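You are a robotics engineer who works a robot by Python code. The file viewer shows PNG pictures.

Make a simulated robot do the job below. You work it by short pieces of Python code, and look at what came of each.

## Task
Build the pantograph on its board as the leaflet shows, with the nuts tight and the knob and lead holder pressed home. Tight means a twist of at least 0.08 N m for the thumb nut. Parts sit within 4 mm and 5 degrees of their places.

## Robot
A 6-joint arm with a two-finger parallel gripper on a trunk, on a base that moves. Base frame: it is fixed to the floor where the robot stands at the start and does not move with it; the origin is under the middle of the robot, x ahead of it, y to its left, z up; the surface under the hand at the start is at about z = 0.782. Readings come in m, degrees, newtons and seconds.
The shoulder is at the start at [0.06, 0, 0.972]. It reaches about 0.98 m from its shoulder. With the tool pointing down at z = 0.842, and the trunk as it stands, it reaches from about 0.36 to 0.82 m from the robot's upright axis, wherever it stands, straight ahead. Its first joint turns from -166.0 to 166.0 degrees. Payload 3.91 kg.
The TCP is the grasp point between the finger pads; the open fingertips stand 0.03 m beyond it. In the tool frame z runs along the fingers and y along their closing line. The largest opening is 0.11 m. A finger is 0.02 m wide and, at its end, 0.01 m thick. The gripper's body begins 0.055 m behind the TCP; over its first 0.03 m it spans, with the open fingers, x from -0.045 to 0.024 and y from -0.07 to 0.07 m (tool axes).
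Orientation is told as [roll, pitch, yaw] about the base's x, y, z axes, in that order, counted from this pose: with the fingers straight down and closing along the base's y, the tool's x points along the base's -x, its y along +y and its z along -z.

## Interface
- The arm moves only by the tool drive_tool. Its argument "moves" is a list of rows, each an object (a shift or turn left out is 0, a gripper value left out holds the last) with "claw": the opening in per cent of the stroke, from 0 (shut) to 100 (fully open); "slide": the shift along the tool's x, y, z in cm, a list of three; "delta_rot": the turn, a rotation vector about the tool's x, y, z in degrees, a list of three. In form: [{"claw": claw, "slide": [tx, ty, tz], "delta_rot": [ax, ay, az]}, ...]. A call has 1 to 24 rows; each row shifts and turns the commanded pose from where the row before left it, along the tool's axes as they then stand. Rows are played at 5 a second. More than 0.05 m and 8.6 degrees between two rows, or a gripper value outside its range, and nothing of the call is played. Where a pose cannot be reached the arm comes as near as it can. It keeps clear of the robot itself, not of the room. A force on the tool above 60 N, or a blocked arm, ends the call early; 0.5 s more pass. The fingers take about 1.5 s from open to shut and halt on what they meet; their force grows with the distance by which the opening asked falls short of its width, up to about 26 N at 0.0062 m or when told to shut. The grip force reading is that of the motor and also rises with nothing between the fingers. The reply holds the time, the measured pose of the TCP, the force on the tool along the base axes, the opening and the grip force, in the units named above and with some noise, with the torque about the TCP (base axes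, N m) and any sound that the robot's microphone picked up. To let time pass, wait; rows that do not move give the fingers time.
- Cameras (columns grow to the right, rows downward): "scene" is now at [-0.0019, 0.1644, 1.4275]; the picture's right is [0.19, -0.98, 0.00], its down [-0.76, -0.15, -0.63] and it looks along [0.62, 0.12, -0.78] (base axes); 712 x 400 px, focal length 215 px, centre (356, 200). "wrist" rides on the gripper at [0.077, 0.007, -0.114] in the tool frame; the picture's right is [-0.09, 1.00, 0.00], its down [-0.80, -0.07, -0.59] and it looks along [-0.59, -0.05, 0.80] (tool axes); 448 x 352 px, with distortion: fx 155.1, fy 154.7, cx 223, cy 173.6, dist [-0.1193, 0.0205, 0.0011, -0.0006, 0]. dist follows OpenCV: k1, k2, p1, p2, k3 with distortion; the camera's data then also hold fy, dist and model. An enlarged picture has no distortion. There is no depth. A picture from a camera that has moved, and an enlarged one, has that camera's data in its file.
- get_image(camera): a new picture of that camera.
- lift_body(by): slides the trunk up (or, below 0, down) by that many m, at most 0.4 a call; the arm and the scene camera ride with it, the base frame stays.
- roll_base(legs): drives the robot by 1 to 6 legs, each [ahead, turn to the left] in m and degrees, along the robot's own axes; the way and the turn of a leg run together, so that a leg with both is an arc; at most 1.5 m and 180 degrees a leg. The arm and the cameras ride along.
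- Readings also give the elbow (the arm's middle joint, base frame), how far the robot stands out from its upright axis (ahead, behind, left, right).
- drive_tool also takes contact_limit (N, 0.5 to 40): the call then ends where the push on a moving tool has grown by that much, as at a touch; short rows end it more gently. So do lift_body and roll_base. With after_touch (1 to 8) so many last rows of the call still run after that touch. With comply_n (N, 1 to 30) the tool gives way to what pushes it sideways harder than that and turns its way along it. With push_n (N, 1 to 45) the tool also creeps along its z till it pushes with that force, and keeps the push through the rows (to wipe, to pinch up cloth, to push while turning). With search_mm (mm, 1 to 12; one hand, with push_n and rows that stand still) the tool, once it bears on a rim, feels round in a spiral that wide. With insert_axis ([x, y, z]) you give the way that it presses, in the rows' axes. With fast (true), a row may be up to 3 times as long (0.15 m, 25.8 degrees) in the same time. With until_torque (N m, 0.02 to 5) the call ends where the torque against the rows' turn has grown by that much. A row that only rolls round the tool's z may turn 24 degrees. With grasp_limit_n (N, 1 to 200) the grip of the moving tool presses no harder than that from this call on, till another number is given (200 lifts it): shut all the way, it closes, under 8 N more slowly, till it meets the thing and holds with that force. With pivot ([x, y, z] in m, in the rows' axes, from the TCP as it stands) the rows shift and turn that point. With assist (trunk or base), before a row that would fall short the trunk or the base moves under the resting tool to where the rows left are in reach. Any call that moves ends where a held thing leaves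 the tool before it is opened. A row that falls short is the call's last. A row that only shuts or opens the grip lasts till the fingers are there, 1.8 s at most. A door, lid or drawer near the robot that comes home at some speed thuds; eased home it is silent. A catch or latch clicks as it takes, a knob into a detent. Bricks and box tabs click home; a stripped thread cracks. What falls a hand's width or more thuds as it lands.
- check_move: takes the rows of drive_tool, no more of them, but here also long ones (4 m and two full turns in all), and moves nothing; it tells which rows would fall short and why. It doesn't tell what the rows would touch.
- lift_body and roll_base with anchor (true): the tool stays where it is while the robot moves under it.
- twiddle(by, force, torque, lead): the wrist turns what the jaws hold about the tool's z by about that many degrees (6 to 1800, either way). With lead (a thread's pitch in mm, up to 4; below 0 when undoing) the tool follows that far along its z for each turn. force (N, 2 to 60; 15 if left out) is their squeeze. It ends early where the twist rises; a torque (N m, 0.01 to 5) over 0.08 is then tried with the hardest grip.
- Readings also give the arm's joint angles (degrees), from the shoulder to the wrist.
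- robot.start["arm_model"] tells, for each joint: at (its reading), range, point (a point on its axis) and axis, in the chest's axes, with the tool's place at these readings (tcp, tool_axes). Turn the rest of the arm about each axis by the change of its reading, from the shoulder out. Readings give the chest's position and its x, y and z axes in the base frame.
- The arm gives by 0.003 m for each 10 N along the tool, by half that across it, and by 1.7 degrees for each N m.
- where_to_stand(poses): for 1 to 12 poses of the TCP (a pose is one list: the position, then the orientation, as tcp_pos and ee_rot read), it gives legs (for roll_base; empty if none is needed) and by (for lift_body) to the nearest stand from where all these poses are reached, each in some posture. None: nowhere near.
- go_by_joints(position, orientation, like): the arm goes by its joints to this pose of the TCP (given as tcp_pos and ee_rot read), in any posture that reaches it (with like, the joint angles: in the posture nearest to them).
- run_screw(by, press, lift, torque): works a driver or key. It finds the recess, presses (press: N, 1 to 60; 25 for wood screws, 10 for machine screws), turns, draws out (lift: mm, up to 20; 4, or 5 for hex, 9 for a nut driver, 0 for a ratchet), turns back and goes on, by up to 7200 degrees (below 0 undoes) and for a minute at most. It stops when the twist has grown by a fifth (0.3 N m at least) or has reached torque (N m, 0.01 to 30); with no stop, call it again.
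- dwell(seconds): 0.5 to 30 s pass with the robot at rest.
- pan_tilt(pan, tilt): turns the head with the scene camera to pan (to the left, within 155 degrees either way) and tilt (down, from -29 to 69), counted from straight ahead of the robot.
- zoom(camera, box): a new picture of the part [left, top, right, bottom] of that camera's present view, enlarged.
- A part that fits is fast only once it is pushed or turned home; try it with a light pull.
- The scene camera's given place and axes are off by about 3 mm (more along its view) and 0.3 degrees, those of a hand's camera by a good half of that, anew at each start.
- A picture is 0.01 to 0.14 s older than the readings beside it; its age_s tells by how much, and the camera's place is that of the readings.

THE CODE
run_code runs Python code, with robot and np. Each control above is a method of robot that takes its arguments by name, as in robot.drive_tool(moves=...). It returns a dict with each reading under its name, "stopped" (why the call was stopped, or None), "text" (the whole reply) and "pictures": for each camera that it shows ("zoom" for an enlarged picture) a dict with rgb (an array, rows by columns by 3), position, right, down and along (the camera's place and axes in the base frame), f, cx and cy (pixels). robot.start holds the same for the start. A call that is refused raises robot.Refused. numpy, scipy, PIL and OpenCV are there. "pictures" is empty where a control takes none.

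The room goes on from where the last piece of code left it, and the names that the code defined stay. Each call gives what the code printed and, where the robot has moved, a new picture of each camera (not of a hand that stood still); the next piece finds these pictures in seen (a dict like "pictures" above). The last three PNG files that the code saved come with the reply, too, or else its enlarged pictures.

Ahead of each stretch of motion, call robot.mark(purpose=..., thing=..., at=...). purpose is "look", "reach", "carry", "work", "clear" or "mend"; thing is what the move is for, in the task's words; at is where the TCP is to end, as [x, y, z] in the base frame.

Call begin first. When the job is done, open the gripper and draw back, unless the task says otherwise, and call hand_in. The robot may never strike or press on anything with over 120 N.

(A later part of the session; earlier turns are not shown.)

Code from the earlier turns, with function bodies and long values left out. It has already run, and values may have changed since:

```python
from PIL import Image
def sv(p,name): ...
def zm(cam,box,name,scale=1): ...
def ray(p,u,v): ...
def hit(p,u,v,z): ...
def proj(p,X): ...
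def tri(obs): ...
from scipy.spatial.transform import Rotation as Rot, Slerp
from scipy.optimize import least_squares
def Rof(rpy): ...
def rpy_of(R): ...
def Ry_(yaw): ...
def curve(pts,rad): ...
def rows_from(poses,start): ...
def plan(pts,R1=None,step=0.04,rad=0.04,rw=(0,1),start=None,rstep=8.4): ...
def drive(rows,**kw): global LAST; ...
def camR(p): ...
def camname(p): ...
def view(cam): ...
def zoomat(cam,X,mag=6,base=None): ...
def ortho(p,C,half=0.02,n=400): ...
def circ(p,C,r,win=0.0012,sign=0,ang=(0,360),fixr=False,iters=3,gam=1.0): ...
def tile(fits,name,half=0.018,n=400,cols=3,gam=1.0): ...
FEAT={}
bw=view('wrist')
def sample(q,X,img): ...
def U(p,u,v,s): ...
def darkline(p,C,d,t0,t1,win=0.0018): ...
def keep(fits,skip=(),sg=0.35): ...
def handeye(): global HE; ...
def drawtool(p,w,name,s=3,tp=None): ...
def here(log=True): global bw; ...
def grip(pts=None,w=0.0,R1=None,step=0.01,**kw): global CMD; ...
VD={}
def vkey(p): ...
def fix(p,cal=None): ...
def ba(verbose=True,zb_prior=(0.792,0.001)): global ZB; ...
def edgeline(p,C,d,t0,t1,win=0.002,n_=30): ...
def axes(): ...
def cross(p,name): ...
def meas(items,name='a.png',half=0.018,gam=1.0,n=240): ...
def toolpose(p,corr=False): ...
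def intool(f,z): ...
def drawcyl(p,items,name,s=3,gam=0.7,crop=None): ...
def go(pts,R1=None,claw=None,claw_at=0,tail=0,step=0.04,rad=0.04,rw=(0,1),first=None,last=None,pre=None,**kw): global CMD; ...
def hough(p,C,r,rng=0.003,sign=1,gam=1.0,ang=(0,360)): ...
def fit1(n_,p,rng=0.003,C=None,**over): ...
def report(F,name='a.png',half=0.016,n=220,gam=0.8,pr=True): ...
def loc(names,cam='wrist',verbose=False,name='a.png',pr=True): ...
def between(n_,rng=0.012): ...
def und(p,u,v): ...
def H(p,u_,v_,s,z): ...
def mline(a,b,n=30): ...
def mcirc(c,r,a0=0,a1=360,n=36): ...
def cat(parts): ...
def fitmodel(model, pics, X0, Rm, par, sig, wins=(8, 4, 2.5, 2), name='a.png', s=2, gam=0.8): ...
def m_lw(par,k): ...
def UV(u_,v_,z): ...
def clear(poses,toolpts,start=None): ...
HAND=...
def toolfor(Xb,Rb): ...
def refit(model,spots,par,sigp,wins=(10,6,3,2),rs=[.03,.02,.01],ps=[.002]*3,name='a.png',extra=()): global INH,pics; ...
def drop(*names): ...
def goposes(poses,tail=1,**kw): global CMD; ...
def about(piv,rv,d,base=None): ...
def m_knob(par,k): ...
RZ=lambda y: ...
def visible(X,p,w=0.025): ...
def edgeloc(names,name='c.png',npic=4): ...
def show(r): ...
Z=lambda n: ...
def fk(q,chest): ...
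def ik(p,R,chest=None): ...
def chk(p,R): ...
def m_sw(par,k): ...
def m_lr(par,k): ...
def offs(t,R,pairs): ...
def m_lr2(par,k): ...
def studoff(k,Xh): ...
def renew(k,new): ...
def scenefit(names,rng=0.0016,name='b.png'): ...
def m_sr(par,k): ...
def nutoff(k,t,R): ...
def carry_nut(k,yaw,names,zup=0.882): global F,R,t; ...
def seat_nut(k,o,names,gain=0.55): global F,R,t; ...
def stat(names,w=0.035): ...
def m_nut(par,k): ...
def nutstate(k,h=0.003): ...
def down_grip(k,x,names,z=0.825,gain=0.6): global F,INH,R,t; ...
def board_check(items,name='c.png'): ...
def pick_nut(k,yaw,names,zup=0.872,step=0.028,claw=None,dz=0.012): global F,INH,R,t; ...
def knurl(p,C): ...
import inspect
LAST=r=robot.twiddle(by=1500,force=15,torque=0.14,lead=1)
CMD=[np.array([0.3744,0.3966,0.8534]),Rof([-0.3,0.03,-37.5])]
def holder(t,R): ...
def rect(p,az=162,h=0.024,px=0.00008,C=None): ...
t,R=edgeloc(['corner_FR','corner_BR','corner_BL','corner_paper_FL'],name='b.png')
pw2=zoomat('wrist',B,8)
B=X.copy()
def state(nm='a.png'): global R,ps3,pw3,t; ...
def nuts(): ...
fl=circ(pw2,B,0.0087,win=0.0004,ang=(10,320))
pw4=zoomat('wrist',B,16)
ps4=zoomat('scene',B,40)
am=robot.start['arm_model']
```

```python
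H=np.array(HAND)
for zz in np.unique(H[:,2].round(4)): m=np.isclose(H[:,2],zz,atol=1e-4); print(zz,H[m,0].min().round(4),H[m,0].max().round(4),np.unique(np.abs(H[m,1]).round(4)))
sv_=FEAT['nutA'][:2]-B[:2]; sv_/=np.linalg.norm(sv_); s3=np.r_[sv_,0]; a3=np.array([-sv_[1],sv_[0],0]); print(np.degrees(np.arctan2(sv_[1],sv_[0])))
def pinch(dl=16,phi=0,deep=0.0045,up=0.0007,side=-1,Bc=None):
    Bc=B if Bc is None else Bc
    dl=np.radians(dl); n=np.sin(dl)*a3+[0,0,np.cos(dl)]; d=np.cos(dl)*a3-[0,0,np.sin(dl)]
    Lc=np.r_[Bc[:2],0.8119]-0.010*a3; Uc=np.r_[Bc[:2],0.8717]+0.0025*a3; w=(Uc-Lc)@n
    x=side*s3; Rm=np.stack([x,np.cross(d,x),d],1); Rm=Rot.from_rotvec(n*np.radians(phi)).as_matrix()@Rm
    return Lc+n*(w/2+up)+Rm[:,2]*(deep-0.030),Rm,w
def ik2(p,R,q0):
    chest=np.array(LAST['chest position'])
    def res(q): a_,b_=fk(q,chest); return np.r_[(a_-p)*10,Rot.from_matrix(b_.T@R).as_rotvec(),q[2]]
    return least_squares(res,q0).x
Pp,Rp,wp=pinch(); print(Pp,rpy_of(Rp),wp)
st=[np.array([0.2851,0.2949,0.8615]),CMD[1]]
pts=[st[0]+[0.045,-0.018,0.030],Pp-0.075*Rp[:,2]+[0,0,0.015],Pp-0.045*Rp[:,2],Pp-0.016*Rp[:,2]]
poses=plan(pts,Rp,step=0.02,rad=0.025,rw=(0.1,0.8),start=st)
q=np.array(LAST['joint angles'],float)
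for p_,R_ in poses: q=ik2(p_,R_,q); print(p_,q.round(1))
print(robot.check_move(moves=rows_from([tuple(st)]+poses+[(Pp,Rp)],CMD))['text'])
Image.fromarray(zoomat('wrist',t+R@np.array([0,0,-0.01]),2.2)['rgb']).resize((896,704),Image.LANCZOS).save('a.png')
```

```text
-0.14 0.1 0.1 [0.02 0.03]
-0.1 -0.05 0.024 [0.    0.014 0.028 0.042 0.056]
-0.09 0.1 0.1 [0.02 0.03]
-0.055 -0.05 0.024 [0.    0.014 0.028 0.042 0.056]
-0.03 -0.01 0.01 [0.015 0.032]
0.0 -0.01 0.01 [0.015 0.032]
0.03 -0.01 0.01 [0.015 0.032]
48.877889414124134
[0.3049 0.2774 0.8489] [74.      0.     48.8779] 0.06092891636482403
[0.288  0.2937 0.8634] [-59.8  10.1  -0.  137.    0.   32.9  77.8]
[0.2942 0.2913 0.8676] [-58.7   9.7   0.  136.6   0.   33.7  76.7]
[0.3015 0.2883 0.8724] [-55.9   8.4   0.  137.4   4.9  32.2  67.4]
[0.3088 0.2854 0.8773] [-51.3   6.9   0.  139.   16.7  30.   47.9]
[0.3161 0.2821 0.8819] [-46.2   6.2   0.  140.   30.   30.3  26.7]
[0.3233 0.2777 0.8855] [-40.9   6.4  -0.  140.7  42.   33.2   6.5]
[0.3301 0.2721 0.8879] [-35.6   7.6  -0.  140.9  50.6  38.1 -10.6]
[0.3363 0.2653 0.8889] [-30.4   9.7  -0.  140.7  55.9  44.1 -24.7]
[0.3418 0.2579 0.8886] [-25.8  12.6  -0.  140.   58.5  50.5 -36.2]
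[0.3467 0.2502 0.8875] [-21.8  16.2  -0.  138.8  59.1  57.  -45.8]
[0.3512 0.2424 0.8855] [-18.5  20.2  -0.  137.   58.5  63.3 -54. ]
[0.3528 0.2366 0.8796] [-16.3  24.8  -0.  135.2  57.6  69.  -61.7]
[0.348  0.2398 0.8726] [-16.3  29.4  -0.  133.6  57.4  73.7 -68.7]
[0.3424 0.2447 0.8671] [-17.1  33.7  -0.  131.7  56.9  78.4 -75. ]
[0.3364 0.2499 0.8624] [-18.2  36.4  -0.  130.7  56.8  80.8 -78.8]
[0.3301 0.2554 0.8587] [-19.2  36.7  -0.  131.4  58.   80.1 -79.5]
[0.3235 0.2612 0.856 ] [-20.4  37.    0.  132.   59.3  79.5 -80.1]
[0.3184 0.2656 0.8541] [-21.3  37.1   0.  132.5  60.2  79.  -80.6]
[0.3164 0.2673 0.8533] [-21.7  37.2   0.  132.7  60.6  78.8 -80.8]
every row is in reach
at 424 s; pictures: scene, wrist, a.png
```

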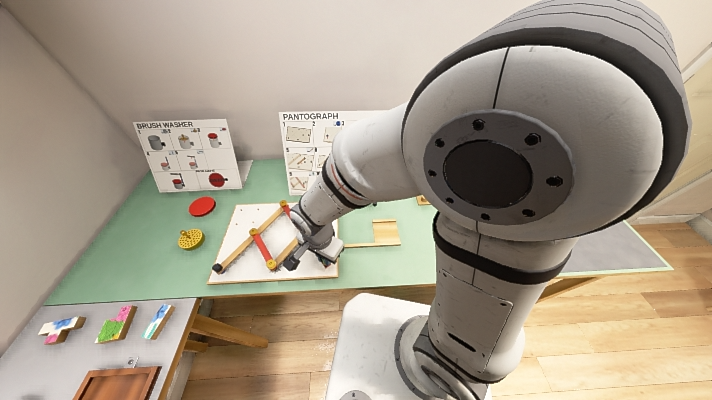

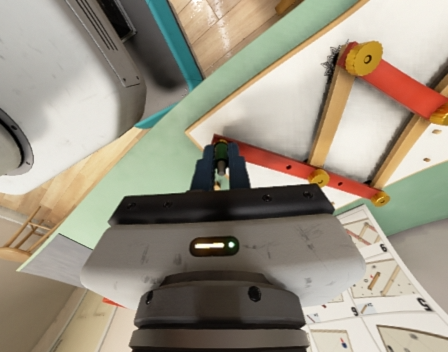

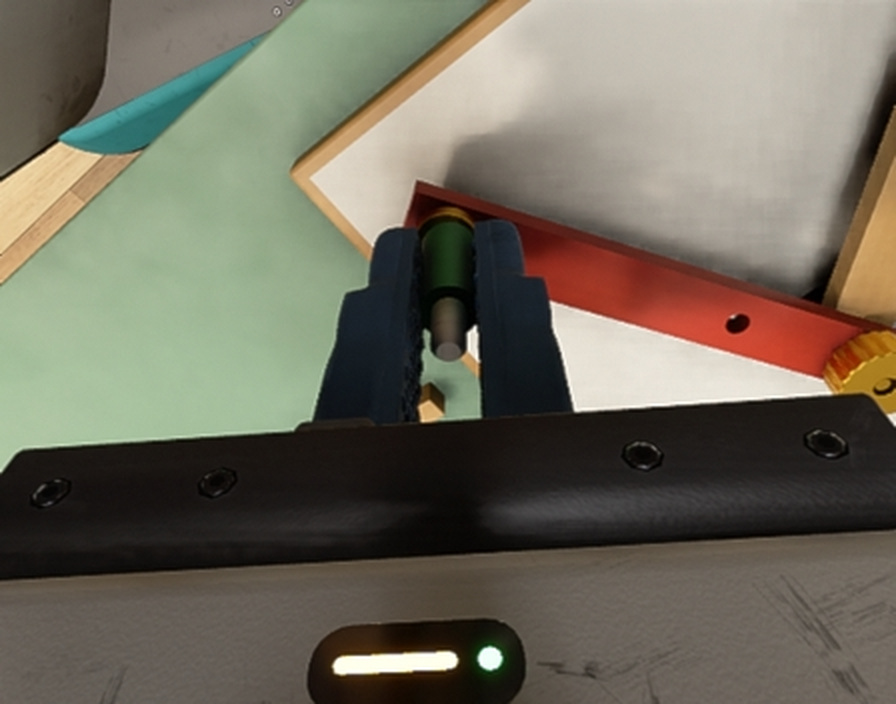

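```python
def handpts(w):
    def box(x0,x1,y0,y1,z0,z1,d=0.004):
        g=[np.linspace(a,b,max(2,int(abs(b-a)/d)+1)) for a,b in((x0,x1),(y0,y1),(z0,z1))]; return np.stack(np.meshgrid(*g),-1).reshape(-1,3)
    P=[box(-.05,.026,-.06,.06,-.11,-.055,0.008),box(.05,.105,-.03,.035,-.145,-.09,0.012),box(-.05,.05,-.05,.05,-.26,-.11,0.02)]
    for sg in(1,-1): P+=[box(-.0105,.0105,sg*w/2,sg*(w/2+.0105),0,.030,0.003),box(-.0105,.0105,sg*w/2,sg*(w/2+.018),-.055,.003)]
    return np.vstack(P)
def clear2(poses,start,w,Bc=None):
    Bc=B if Bc is None else Bc
    best={}; p0,R0_=start; P=handpts(w)
    for i,(q,Q) in enumerate(poses):
        rv=Rot.from_matrix(R0_.T@Q).as_rotvec()
        for f in(.25,.5,.75,1):
            X=p0+(q-p0)*f+P@(R0_@Rot.from_rotvec(rv*f).as_matrix()).T; z=X[:,2]
            def cyl(c,r_,zt,zb=0): return np.hypot(np.maximum(np.hypot(X[:,0]-c[0],X[:,1]-c[1])-r_,0),np.maximum(np.maximum(z-zt,zb-z),0))
            ss=(X-Bc)@s3; uu=(X-Bc)@a3
            D={'holder':np.minimum.reduce([cyl(Bc,.007,.857,.82),cyl(Bc,.004,.872,.82),cyl(Bc,.003,.82)]),'bar':np.linalg.norm(np.stack([np.maximum(np.abs(uu)-.01,0),np.maximum(np.maximum(-.012-ss,ss-.283),0),np.maximum(np.abs(z-.8159)-.004,0)]),axis=0),
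               'socket':cyl((0.4003,0.3105),.009,.825),'nutR':cyl(FEAT['nutR'],.013,.832),'board':z-0.7925,'rod':cyl((0.6,0.003),0.008,0.935),'cup':cyl((0.507,-0.102),0.045,0.857),'orange':cyl(FEAT['orangeb'],.011,.804)}
            for k_ in D:
                if D[k_].min()<best.get(k_,(9,))[0]: best[k_]=(round(float(D[k_].min()),4),i)
        p0,R0_=q,Q
    return best
for pts,rw in (([st[0]+[0.045,-0.018,0.030],Pp-0.075*Rp[:,2]+[0,0,0.015],Pp-0.045*Rp[:,2],Pp-0.016*Rp[:,2]],(0.1,0.8)),
            ([st[0]+[0.040,-0.016,0.014],Pp-0.066*Rp[:,2]+[0,0,0.006],Pp-0.04*Rp[:,2]+[0,0,0.001],Pp-0.016*Rp[:,2]],(0.12,0.8)),
            ([st[0]+[0.040,-0.016,0.014],Pp-0.060*Rp[:,2]+[0,0,0.004],Pp-0.018*Rp[:,2]],(0.12,0.8))):
    poses=plan(pts,Rp,step=0.02,rad=0.025,rw=rw,start=st); print(len(poses))
    for w in (0.04,0.068): print(w,clear2(poses if w>0.05 else poses[:6],st,w))
print(clear2([(Pp,Rp)],poses[-1],0.068))
```

```text
19
0.04 {'holder': (0.0126, 2), 'bar': (0.0121, 0), 'socket': (0.0722, 5), 'nutR': (0.0826, 4), 'board': (0.0395, 0), 'rod': (0.269, 5), 'cup': (0.2833, 5), 'orange': (0.1416, 5)}
0.068 {'holder': (0.0057, 18), 'bar': (0.0118, 18), 'socket': (0.039, 18), 'nutR': (0.0711, 3), 'board': (0.0098, 18), 'rod': (0.079, 12), 'cup': (0.0985, 14), 'orange': (0.0911, 18)}
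19
0.04 {'holder': (0.0126, 2), 'bar': (0.0118, 0), 'socket': (0.0688, 5), 'nutR': (0.0808, 4), 'board': (0.0392, 0), 'rod': (0.2732, 5), 'cup': (0.2838, 5), 'orange': (0.1387, 5)}
0.068 {'holder': (0.0057, 18), 'bar': (0.0118, 0), 'socket': (0.039, 18), 'nutR': (0.0694, 4), 'board': (0.0098, 18), 'rod': (0.0853, 12), 'cup': (0.1008, 14), 'orange': (0.0911, 18)}
19
0.04 {'holder': (0.0125, 2), 'bar': (0.0118, 0), 'socket': (0.0724, 5), 'nutR': (0.0808, 5), 'board': (0.0392, 0), 'rod': (0.2777, 5), 'cup': (0.2877, 5), 'orange': (0.1419, 5)}
0.068 {'holder': (0.0064, 18), 'bar': (0.0118, 0), 'socket': (0.0402, 18), 'nutR': (0.0698, 4), 'board': (0.0103, 18), 'rod': (0.0896, 12), 'cup': (0.1021, 14), 'orange': (0.0912, 18)}
{'holder': (0.0036, 0), 'bar': (0.0028, 0), 'socket': (0.0311, 0), 'nutR': (0.1073, 0), 'board': (0.0053, 0), 'rod': (0.1182, 0), 'cup': (0.1186, 0), 'orange': (0.0911, 0)}
at 424 s; pictures: none, as the robot has not moved
```

```python
robot.mark(purpose='mend',thing='lead holder',at=[float(x) for x in Pp])
go([[0.2851,0.2949,0.8590]],step=0.006,last=0.026)
go(pts,R1=Rp,step=0.02,rad=0.025,rw=(0.12,0.8),claw=0.068,tail=1,contact_limit=None) if False else go(pts,R1=Rp,step=0.02,rad=0.025,rw=(0.12,0.8),claw=0.068,tail=1)
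t,R=here()
Image.fromarray(np.hstack([zoomat('wrist',B+[0,0,0.008],3.5)['rgb'],zoomat('scene',B+[0.02,-0.02,0.008],8)['rgb'][24:376]])).save('a.png')
Image.fromarray(zoomat('wrist',B+[0,0,-0.008],8)['rgb']).resize((896,704),Image.LANCZOS).save('b.png')
```

```text
t 425.3 | tcp [0.2856, 0.2967, 0.8611] [-0.1, 0.1, -17.9] | F [-0.2, 0.3, 0.3] T [-0.02, 0.0, -0.03] | w 0.0257 g 0.0 | j [-60.6, 10.4, 0.0, 137.2, 0.1, 32.5, 78.5] []
   cmd [0.2851 0.2949 0.859 ] [  0.   0. -18.] rows 3
t 429.5 | tcp [0.3186, 0.267, 0.8584] [74.1, 0.0, 49.0] | F [0.6, 0.4, -0.8] T [0.02, -0.01, -0.05] | w 0.0682 g 0.1 | j [-21.4, 36.6, 0.0, 132.8, 60.2, 79.1, -80.4] []
   cmd [0.3179 0.2661 0.8538] [74.      0.     48.8779] rows 20
   true [0.3196 0.2667 0.8583] [73.95 -0.03 48.98] err mm [1.75 0.66 4.45]
at 430 s; pictures: scene, wrist, a.png, b.png
```

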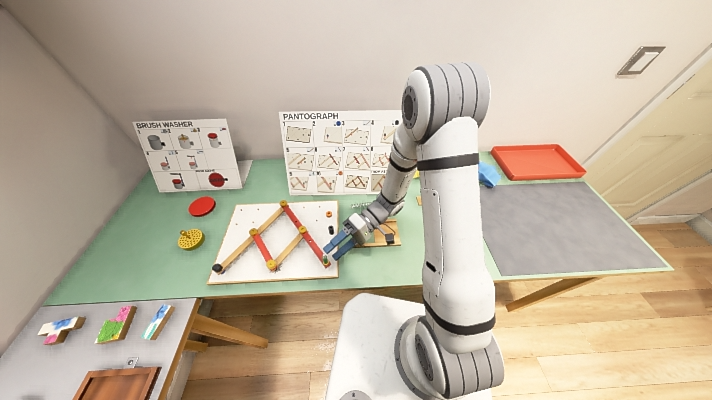

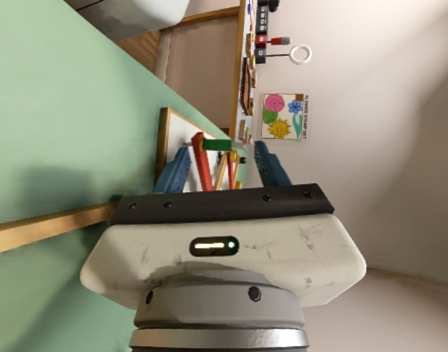

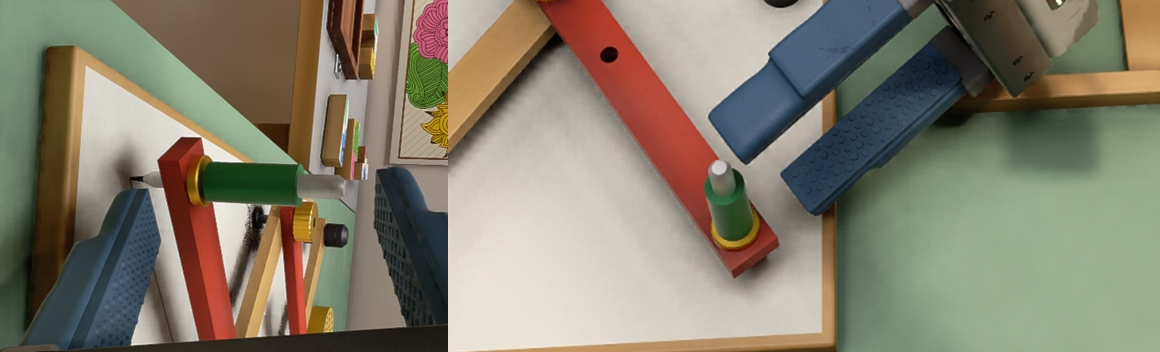

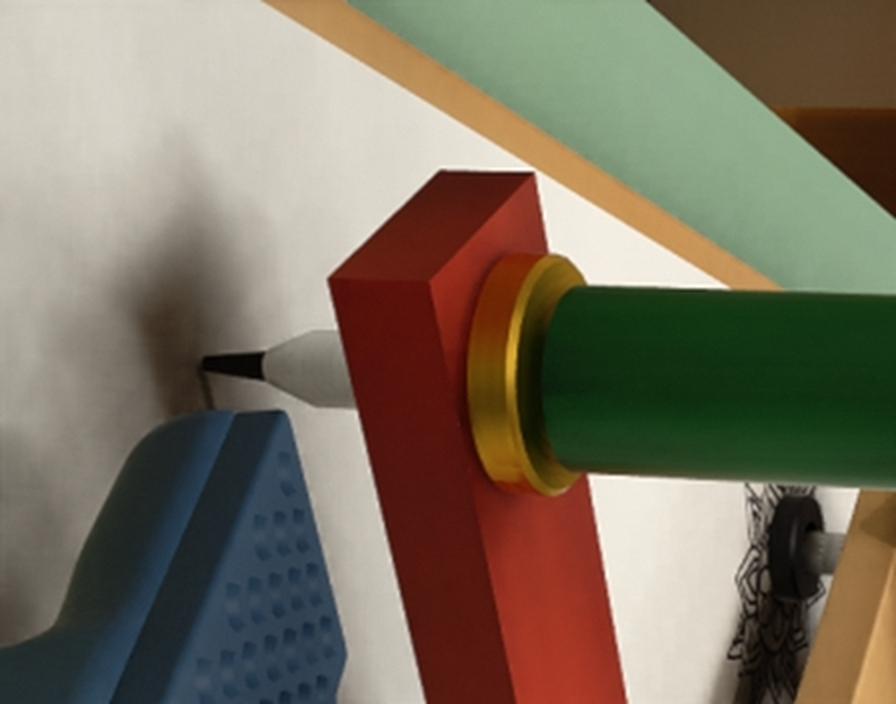

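```python
t,R=edgeloc(['corner_FR','corner_BR','corner_BL','corner_paper_FL'],name='a.png')
pw5=zoomat('wrist',B+[0,0,0.008],4.5); ps5=zoomat('scene',B+[0,0,0.02],20)
top0=np.r_[B[:2],0.8717]
fs=fit1('lead_top',ps5,0.005,C=top0); print(fs['C'],fs['r'],fs['res'])
fb=circ(ps5,B,0.0085,win=0.001,ang=(120,300)); print(fb['C'],fb['r'],fb['res'])
items=[(B,0.00845,(0,255,255)),(B+[0,0,0.0013],0.007,(255,0,255)),(B+[0,0,0.0333],0.007,(255,0,255)),(fs['C'],0.0025,(0,0,255)),(np.r_[B[:2],0.7919],0.0003,(255,0,0))]
for zz in (0.8119,0.8199):
    for uu in (-0.01,0.01): items.append((np.r_[B[:2],zz]+uu*a3-0.012*s3,0.00005,(0,255,0)))
im=drawcyl(pw5,items,None,3); Image.fromarray(im[250:800]).save('a.png')
pw6=zoomat('wrist',B,14); im=drawcyl(pw6,items,None,2,gam=0.5); Image.fromarray(im).save('b.png')
zl=robot.zoom(camera='scene',box=[284,165,344,199])['pictures']['zoom']; Image.fromarray(zl['rgb']).resize((1424,800),Image.LANCZOS).save('c.png')
```

```text
fit dpos [-0.04 -0.47 -0.52] drot [0.02 0.03 0.05] par [] | sd [0.5  0.69 0.59] [0.06 0.07 0.04] | n 175 med px 0.09
wrist [ 1.21 -0.03 -4.12] [0.03 0.02 0.11] ZB 0.7917 rms 0.25 worst [('lead_top', 'w', 1, 1.5), ('knob', 'w', 10, 1.1), ('nut4c', 'w', 9, 1.1), ('ringR_j', 'w', 28, 1.1)] views 98
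   LOC [0.32   0.267  0.8586] [73.94 -0.03 48.96] err mm [2.13 0.95 4.78]
[0.2856 0.2951 0.8717] 0.0024975551157599674 3.7296469264331633e-05
[0.2854 0.2949 0.8238] 0.008506152481914563 3.473759067891113e-05
at 430 s; pictures: a.png, b.png, c.png
```

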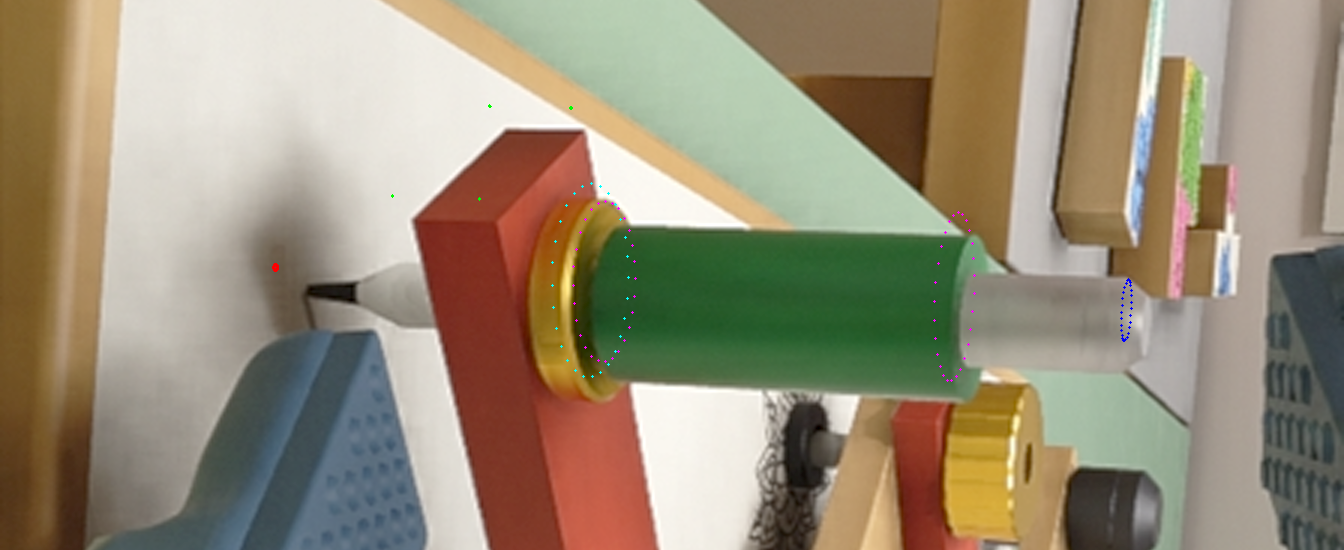

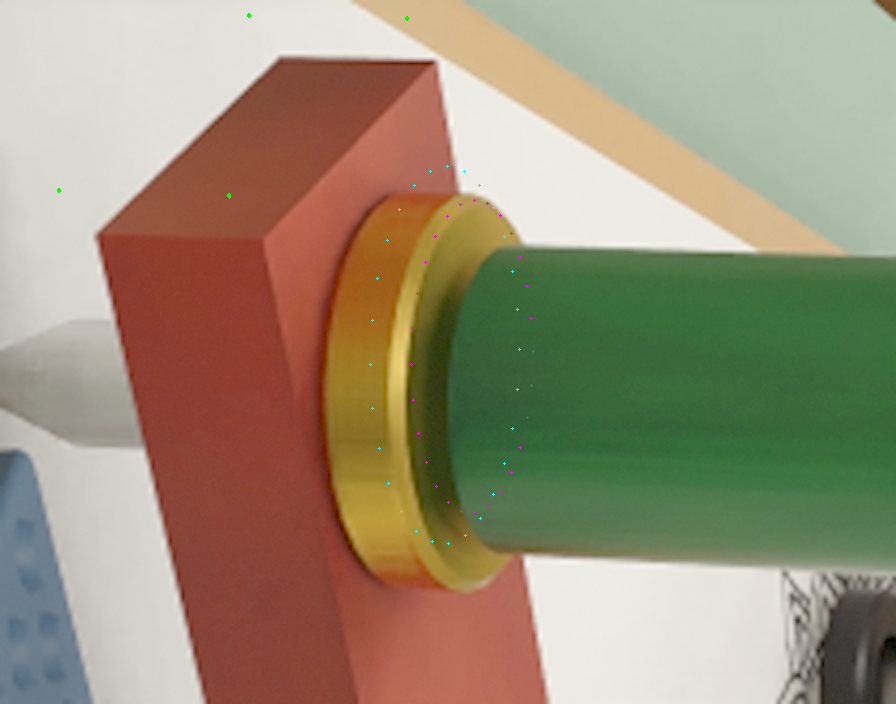

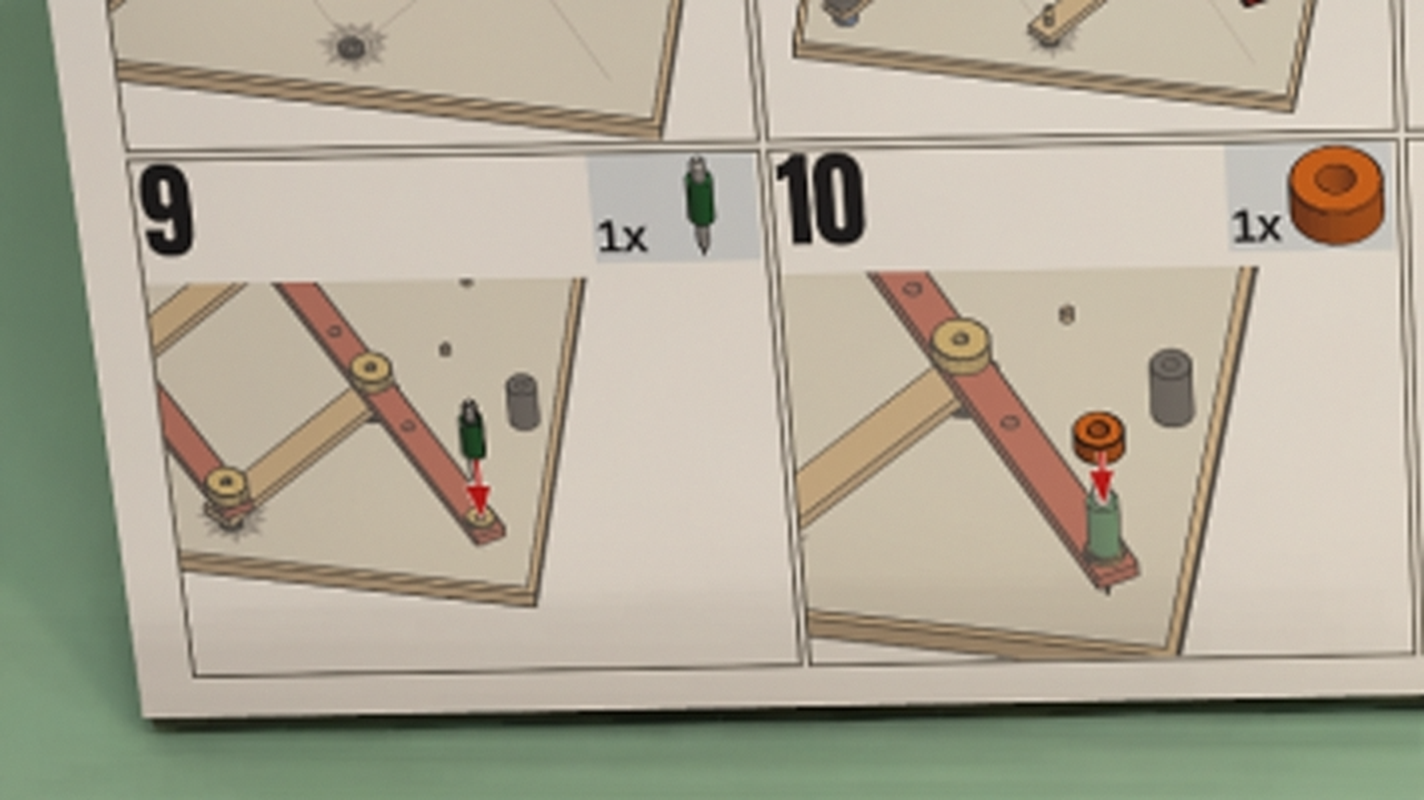

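```python
drop('corner_FR','corner_BR','corner_BL','corner_paper_FL'); VD.pop(vkey(bw),None); ba(verbose=False)
B=np.array([0.2854,0.2949,0.8238])
Rb=np.stack([s3,a3,[0,0,1]],1)
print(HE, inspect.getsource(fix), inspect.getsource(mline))
def sidemodel(par,k):
    gap,top=par
    t_,R_=toolpose(bw,True); c=Rb.T@(fix(bw)['position']-B); az_=np.degrees(np.arctan2(c[1],c[0])); e=np.array([-c[1],c[0],0])/np.hypot(c[0],c[1])
    L_=[mline([-0.011,-0.01,-0.012],[0.06,-0.01,-0.012],30),mline([-0.011,-0.01,-0.004],[0.06,-0.01,-0.004],30),mline([0.02,0.01,-0.004],[0.06,0.01,-0.004],15),
        mline([-0.012,-0.009,-0.012],[-0.012,0.009,-0.012],10),mline([-0.012,-0.009,-0.004],[-0.012,0.009,-0.004],10),mline([-0.012,0.01,-0.011],[-0.012,0.01,-0.005],6),
        mcirc([0,0,0],0.00845,az_-70,az_+70,16),mcirc([0,0,-0.004],0.009,az_-70,az_+70,16),mcirc([0,0,gap],0.007,az_-75,az_+75,16),mcirc([0,0,gap+top],0.0025,az_+120,az_+240,8)]
    for sg in (1,-1): L_.append(mline(sg*0.007*e+[0,0,0.004],sg*0.007*e+[0,0,0.030],14))
    Pm,Tm=cat(L_)
    if k==1:
        cs=[Rb.T@(FEAT[k_]-B) for k_ in('corner_paper_FL','corner_FR','corner_BR')]
        Pm,Tm=cat([mline(cs[0],cs[1],90),mline(cs[1],cs[1]+0.15*(cs[2]-cs[1]),30)])
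    return Pm,Tm
def sidefit(X0,name='a.png',wins=(8,5,3,2)):
    pics_=[zoomat('wrist',B+[0,0,0.012],5),zoomat('wrist',FEAT['corner_FR']+[0,0.04,0],4)]
    Xb,Rb2,par=fitmodel(sidemodel,pics_,X0,Rb,[0.0012,0.0466],[.004]*3+[.002]*3+[.001,.001],wins=wins,name=name)
    t_,R_=toolpose(bw,True)
    Lc=R_.T@(Xb+Rb2@[0,-0.01,-0.012]-t_); Uc=R_.T@(Xb+Rb2@[0,0.0025,par[0]+par[1]]-t_)
    print('   shift',((Xb-B)*1e3).round(2),'lower edge in tool',(Lc*1e3).round(2),'pin top in tool',(Uc*1e3).round(2)); return Xb,Lc,Uc,par
Xb,Lc,Uc,par=sidefit(B+[0,0,0.002]+0.002*s3)
t,R=toolpose(bw,True); print(t)
w=LAST['width']; items=[(t+R@np.array([x_,sg*w/2,0.030]),0.00003,(255,255,0)) for x_ in(-0.01,0.01) for sg in (1,-1)]
Image.fromarray(np.vstack([drawcyl(zoomat('wrist',B+[0,0,0.015],3.5),items,None,3)[250:850],drawcyl(zoomat('scene',B+[0.01,-0.01,0.015],14),items,None,2)[:,40:1384]])).save('b.png')
```

```text
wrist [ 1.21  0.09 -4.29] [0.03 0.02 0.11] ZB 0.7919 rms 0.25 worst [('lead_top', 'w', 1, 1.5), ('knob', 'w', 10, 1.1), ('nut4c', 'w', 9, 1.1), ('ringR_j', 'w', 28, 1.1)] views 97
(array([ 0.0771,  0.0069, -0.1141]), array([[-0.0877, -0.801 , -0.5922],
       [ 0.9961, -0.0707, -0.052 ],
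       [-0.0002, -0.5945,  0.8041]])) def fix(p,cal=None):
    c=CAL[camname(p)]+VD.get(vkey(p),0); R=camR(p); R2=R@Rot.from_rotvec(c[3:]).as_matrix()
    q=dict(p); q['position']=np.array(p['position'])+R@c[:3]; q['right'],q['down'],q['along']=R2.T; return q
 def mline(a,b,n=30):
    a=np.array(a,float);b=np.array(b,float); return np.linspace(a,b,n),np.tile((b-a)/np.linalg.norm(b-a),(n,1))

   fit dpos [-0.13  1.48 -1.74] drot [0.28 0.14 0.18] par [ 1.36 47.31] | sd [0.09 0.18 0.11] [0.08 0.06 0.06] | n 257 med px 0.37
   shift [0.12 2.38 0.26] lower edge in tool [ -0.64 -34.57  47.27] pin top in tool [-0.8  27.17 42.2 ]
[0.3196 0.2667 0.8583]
at 430 s; pictures: a.png, b.png
```

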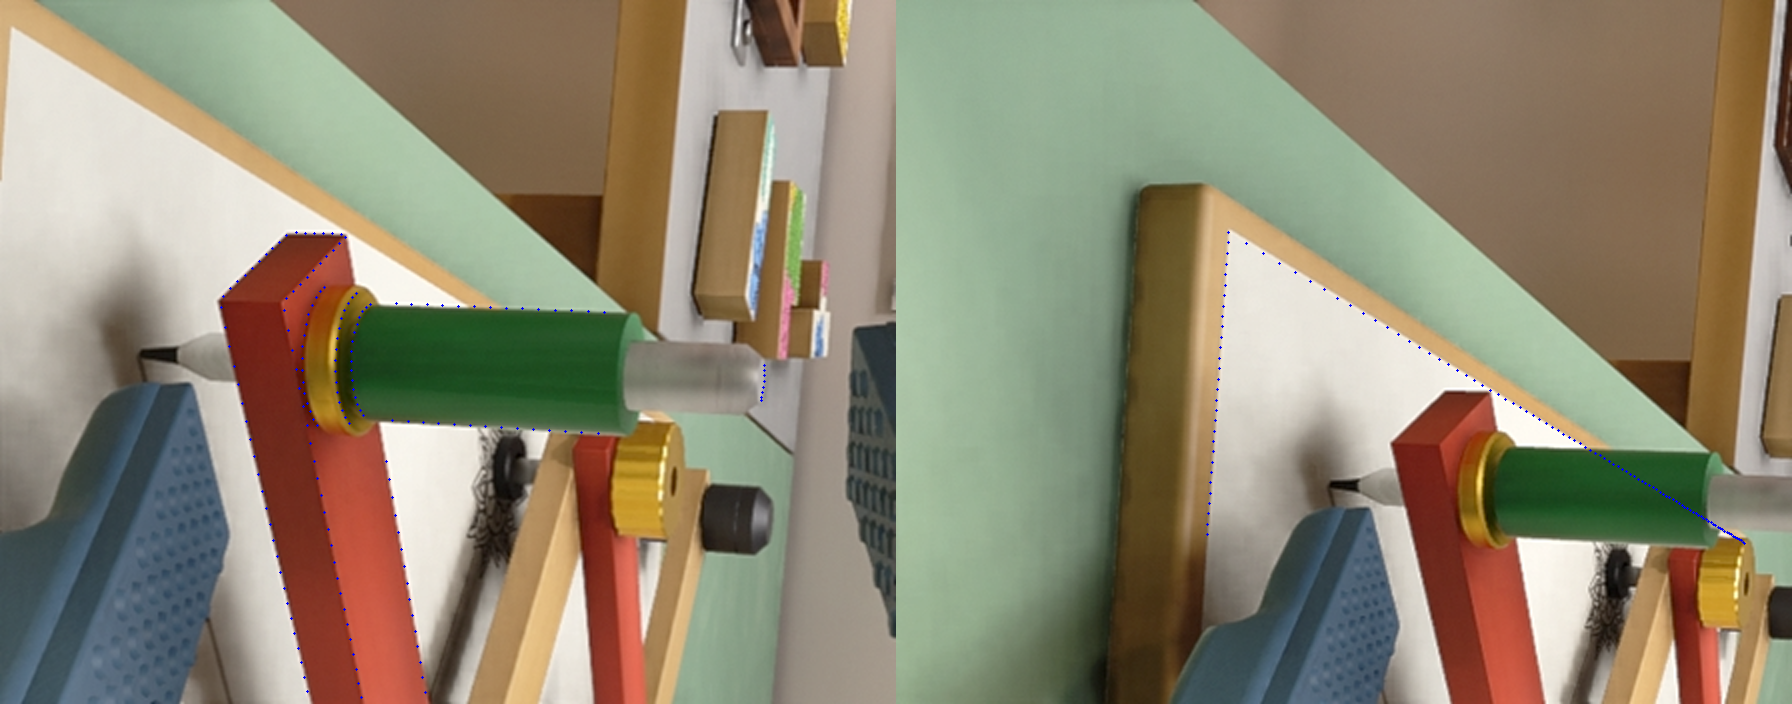

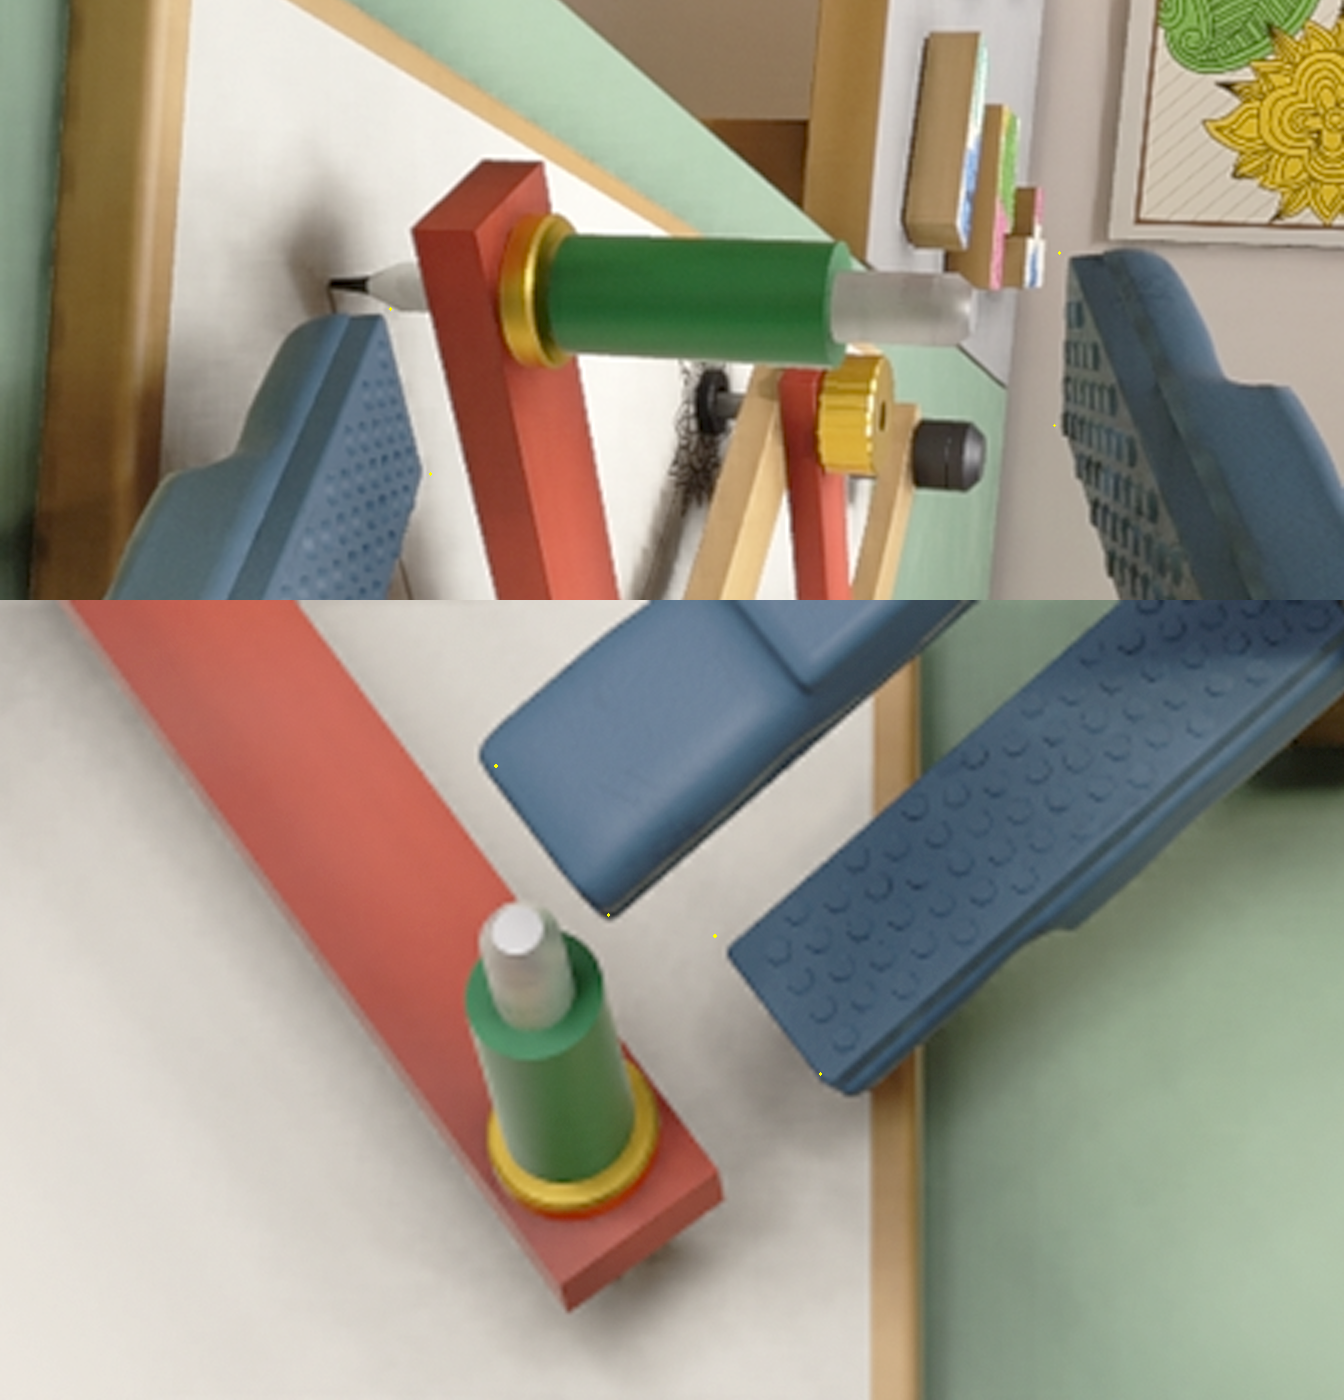

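```python
Rc=CMD[1]
r=go([CMD[0]+Rc@np.array([-0.0005,-0.0030,0.010])],step=0.004,tail=1,contact_limit=3); here()
Xb,Lc,Uc,par=sidefit(Xb,wins=(10,6,3,2))
```

```text
t 430.7 | tcp [0.3126, 0.2719, 0.8493] [74.1, 0.0, 49.0] | F [-0.4, 0.1, -0.5] T [0.01, 0.01, 0.0] | w 0.0682 g 0.1 | j [-22.7, 37.6, 0.0, 133.2, 61.7, 78.2, -81.6] []
   cmd [0.3116 0.2722 0.8482] [74.      0.     48.8779] rows 5
   true [0.3133 0.2711 0.8499] [74.    0.02 49.02] err mm [ 1.71 -1.12  1.72]
   fit dpos [-1.05 -1.84 -1.21] drot [0.31 0.16 0.24] par [ 1.34 46.82] | sd [0.08 0.16 0.1 ] [0.08 0.06 0.06] | n 243 med px 0.31
   shift [ 0.81  0.38 -0.95] lower edge in tool [ -0.49 -30.34  36.15] pin top in tool [-0.62 30.91 31.26]
at 431 s; pictures: scene, wrist, a.png
```

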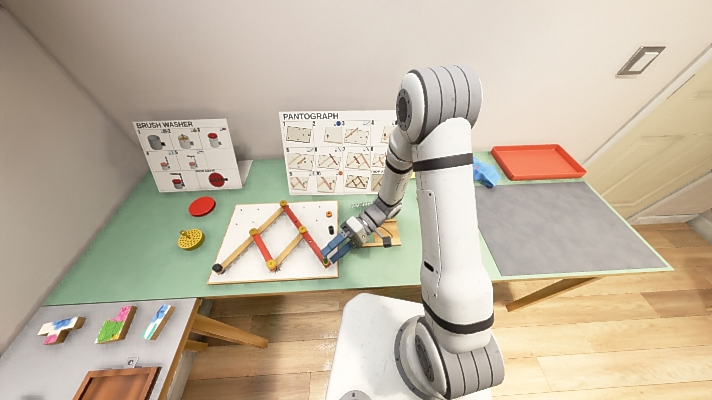

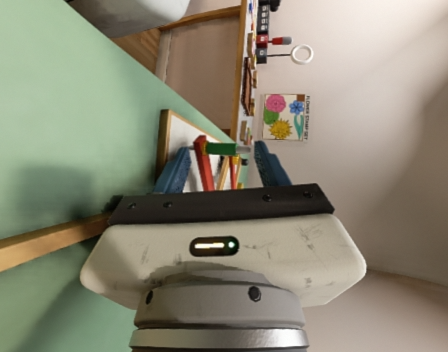

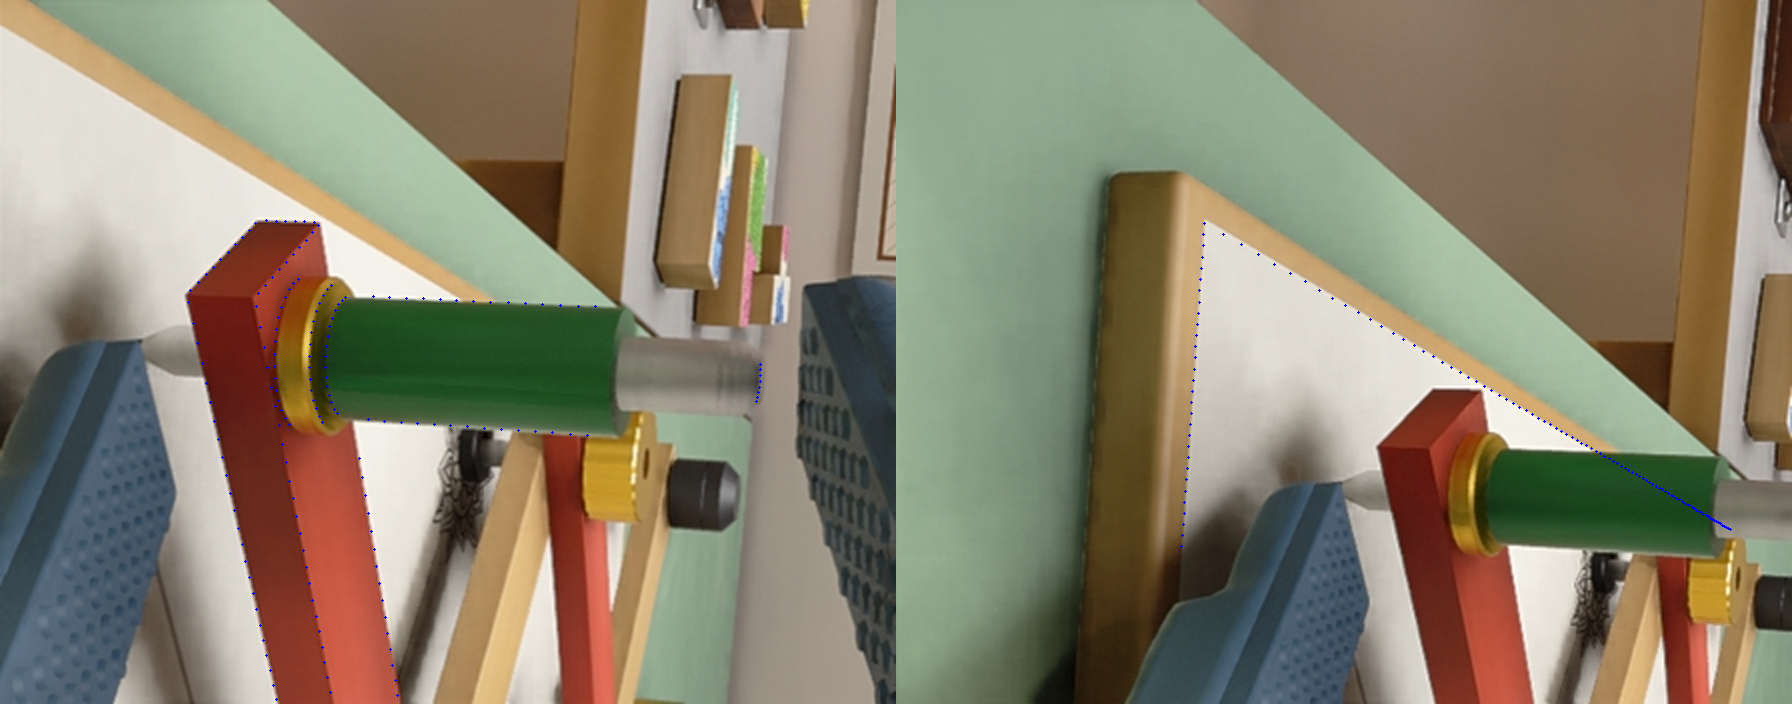

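```python
r=go([CMD[0]+Rc@np.array([-0.0003,0.0007,0.0104])],step=0.004,tail=1,contact_limit=3); here()
Xb,Lc,Uc,par=sidefit(B+[0.0005,0.0012,-0.0003],wins=(10,6,3,2),name='b.png')
if not r['stopped'] and 0.0235<Lc[2]<0.0272 and abs(Lc[1]+Uc[1])/2<0.002:
    robot.mark(purpose='work',thing='lead holder',at=[float(x) for x in CMD[0]])
    r=drive([{'claw':0}]+Z(2)); here()
    Xb,Lc,Uc,par=sidefit(Xb,wins=(10,6,3,2))
    Image.fromarray(zoomat('wrist',B,12)['rgb']).resize((896,704),Image.LANCZOS).save('c.png')
```

```text
t 431.9 | tcp [0.3038, 0.2808, 0.8468] [74.1, 0.0, 49.0] | F [0.2, 1.2, 0.0] T [-0.03, 0.03, 0.0] | w 0.0682 g 0.1 | j [-24.4, 37.8, 0.0, 133.8, 63.5, 77.6, -82.2] []
   cmd [0.3041 0.2791 0.846 ] [74.      0.     48.8779] rows 5
   true [0.3044 0.2795 0.847 ] [73.97 -0.05 49.04] err mm [0.29 0.36 0.95]
   fit dpos [-0.92  0.06 -1.34] drot [0.33 0.09 0.24] par [ 1.4  47.26] | sd [0.08 0.14 0.09] [0.08 0.05 0.05] | n 255 med px 0.37
   shift [-0.15  0.55 -1.64] lower edge in tool [  0.56 -31.29  24.59] pin top in tool [ 0.42 30.44 19.5 ]
t 437.5 | tcp [0.3049, 0.281, 0.8479] [74.1, 0.0, 49.0] | F [-0.4, 1.0, -1.1] T [0.01, 0.02, 0.04] | w 0.0589 g 26.1 | j [-24.2, 37.7, 0.0, 133.8, 63.3, 77.7, -82.2] ['mean force: [-0.07, 0.23, -0.37]', 'heard: snap']
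   true [0.304  0.2792 0.8468] [73.96 -0.04 48.98] err mm [-0.17  0.09  0.81]
   fit dpos [-1.77 -1.94  2.32] drot [-0.13 -0.13 -0.02] par [-0.63 46.88] | sd [0.07 0.14 0.09] [0.08 0.06 0.05] | n 238 med px 0.25
   shift [ 0.15 -2.06  0.67] lower edge in tool [  1.82 -29.45  21.78] pin top in tool [ 1.89 29.99 17.84]
at 439 s; pictures: scene, wrist, b.png, a.png, c.png
```

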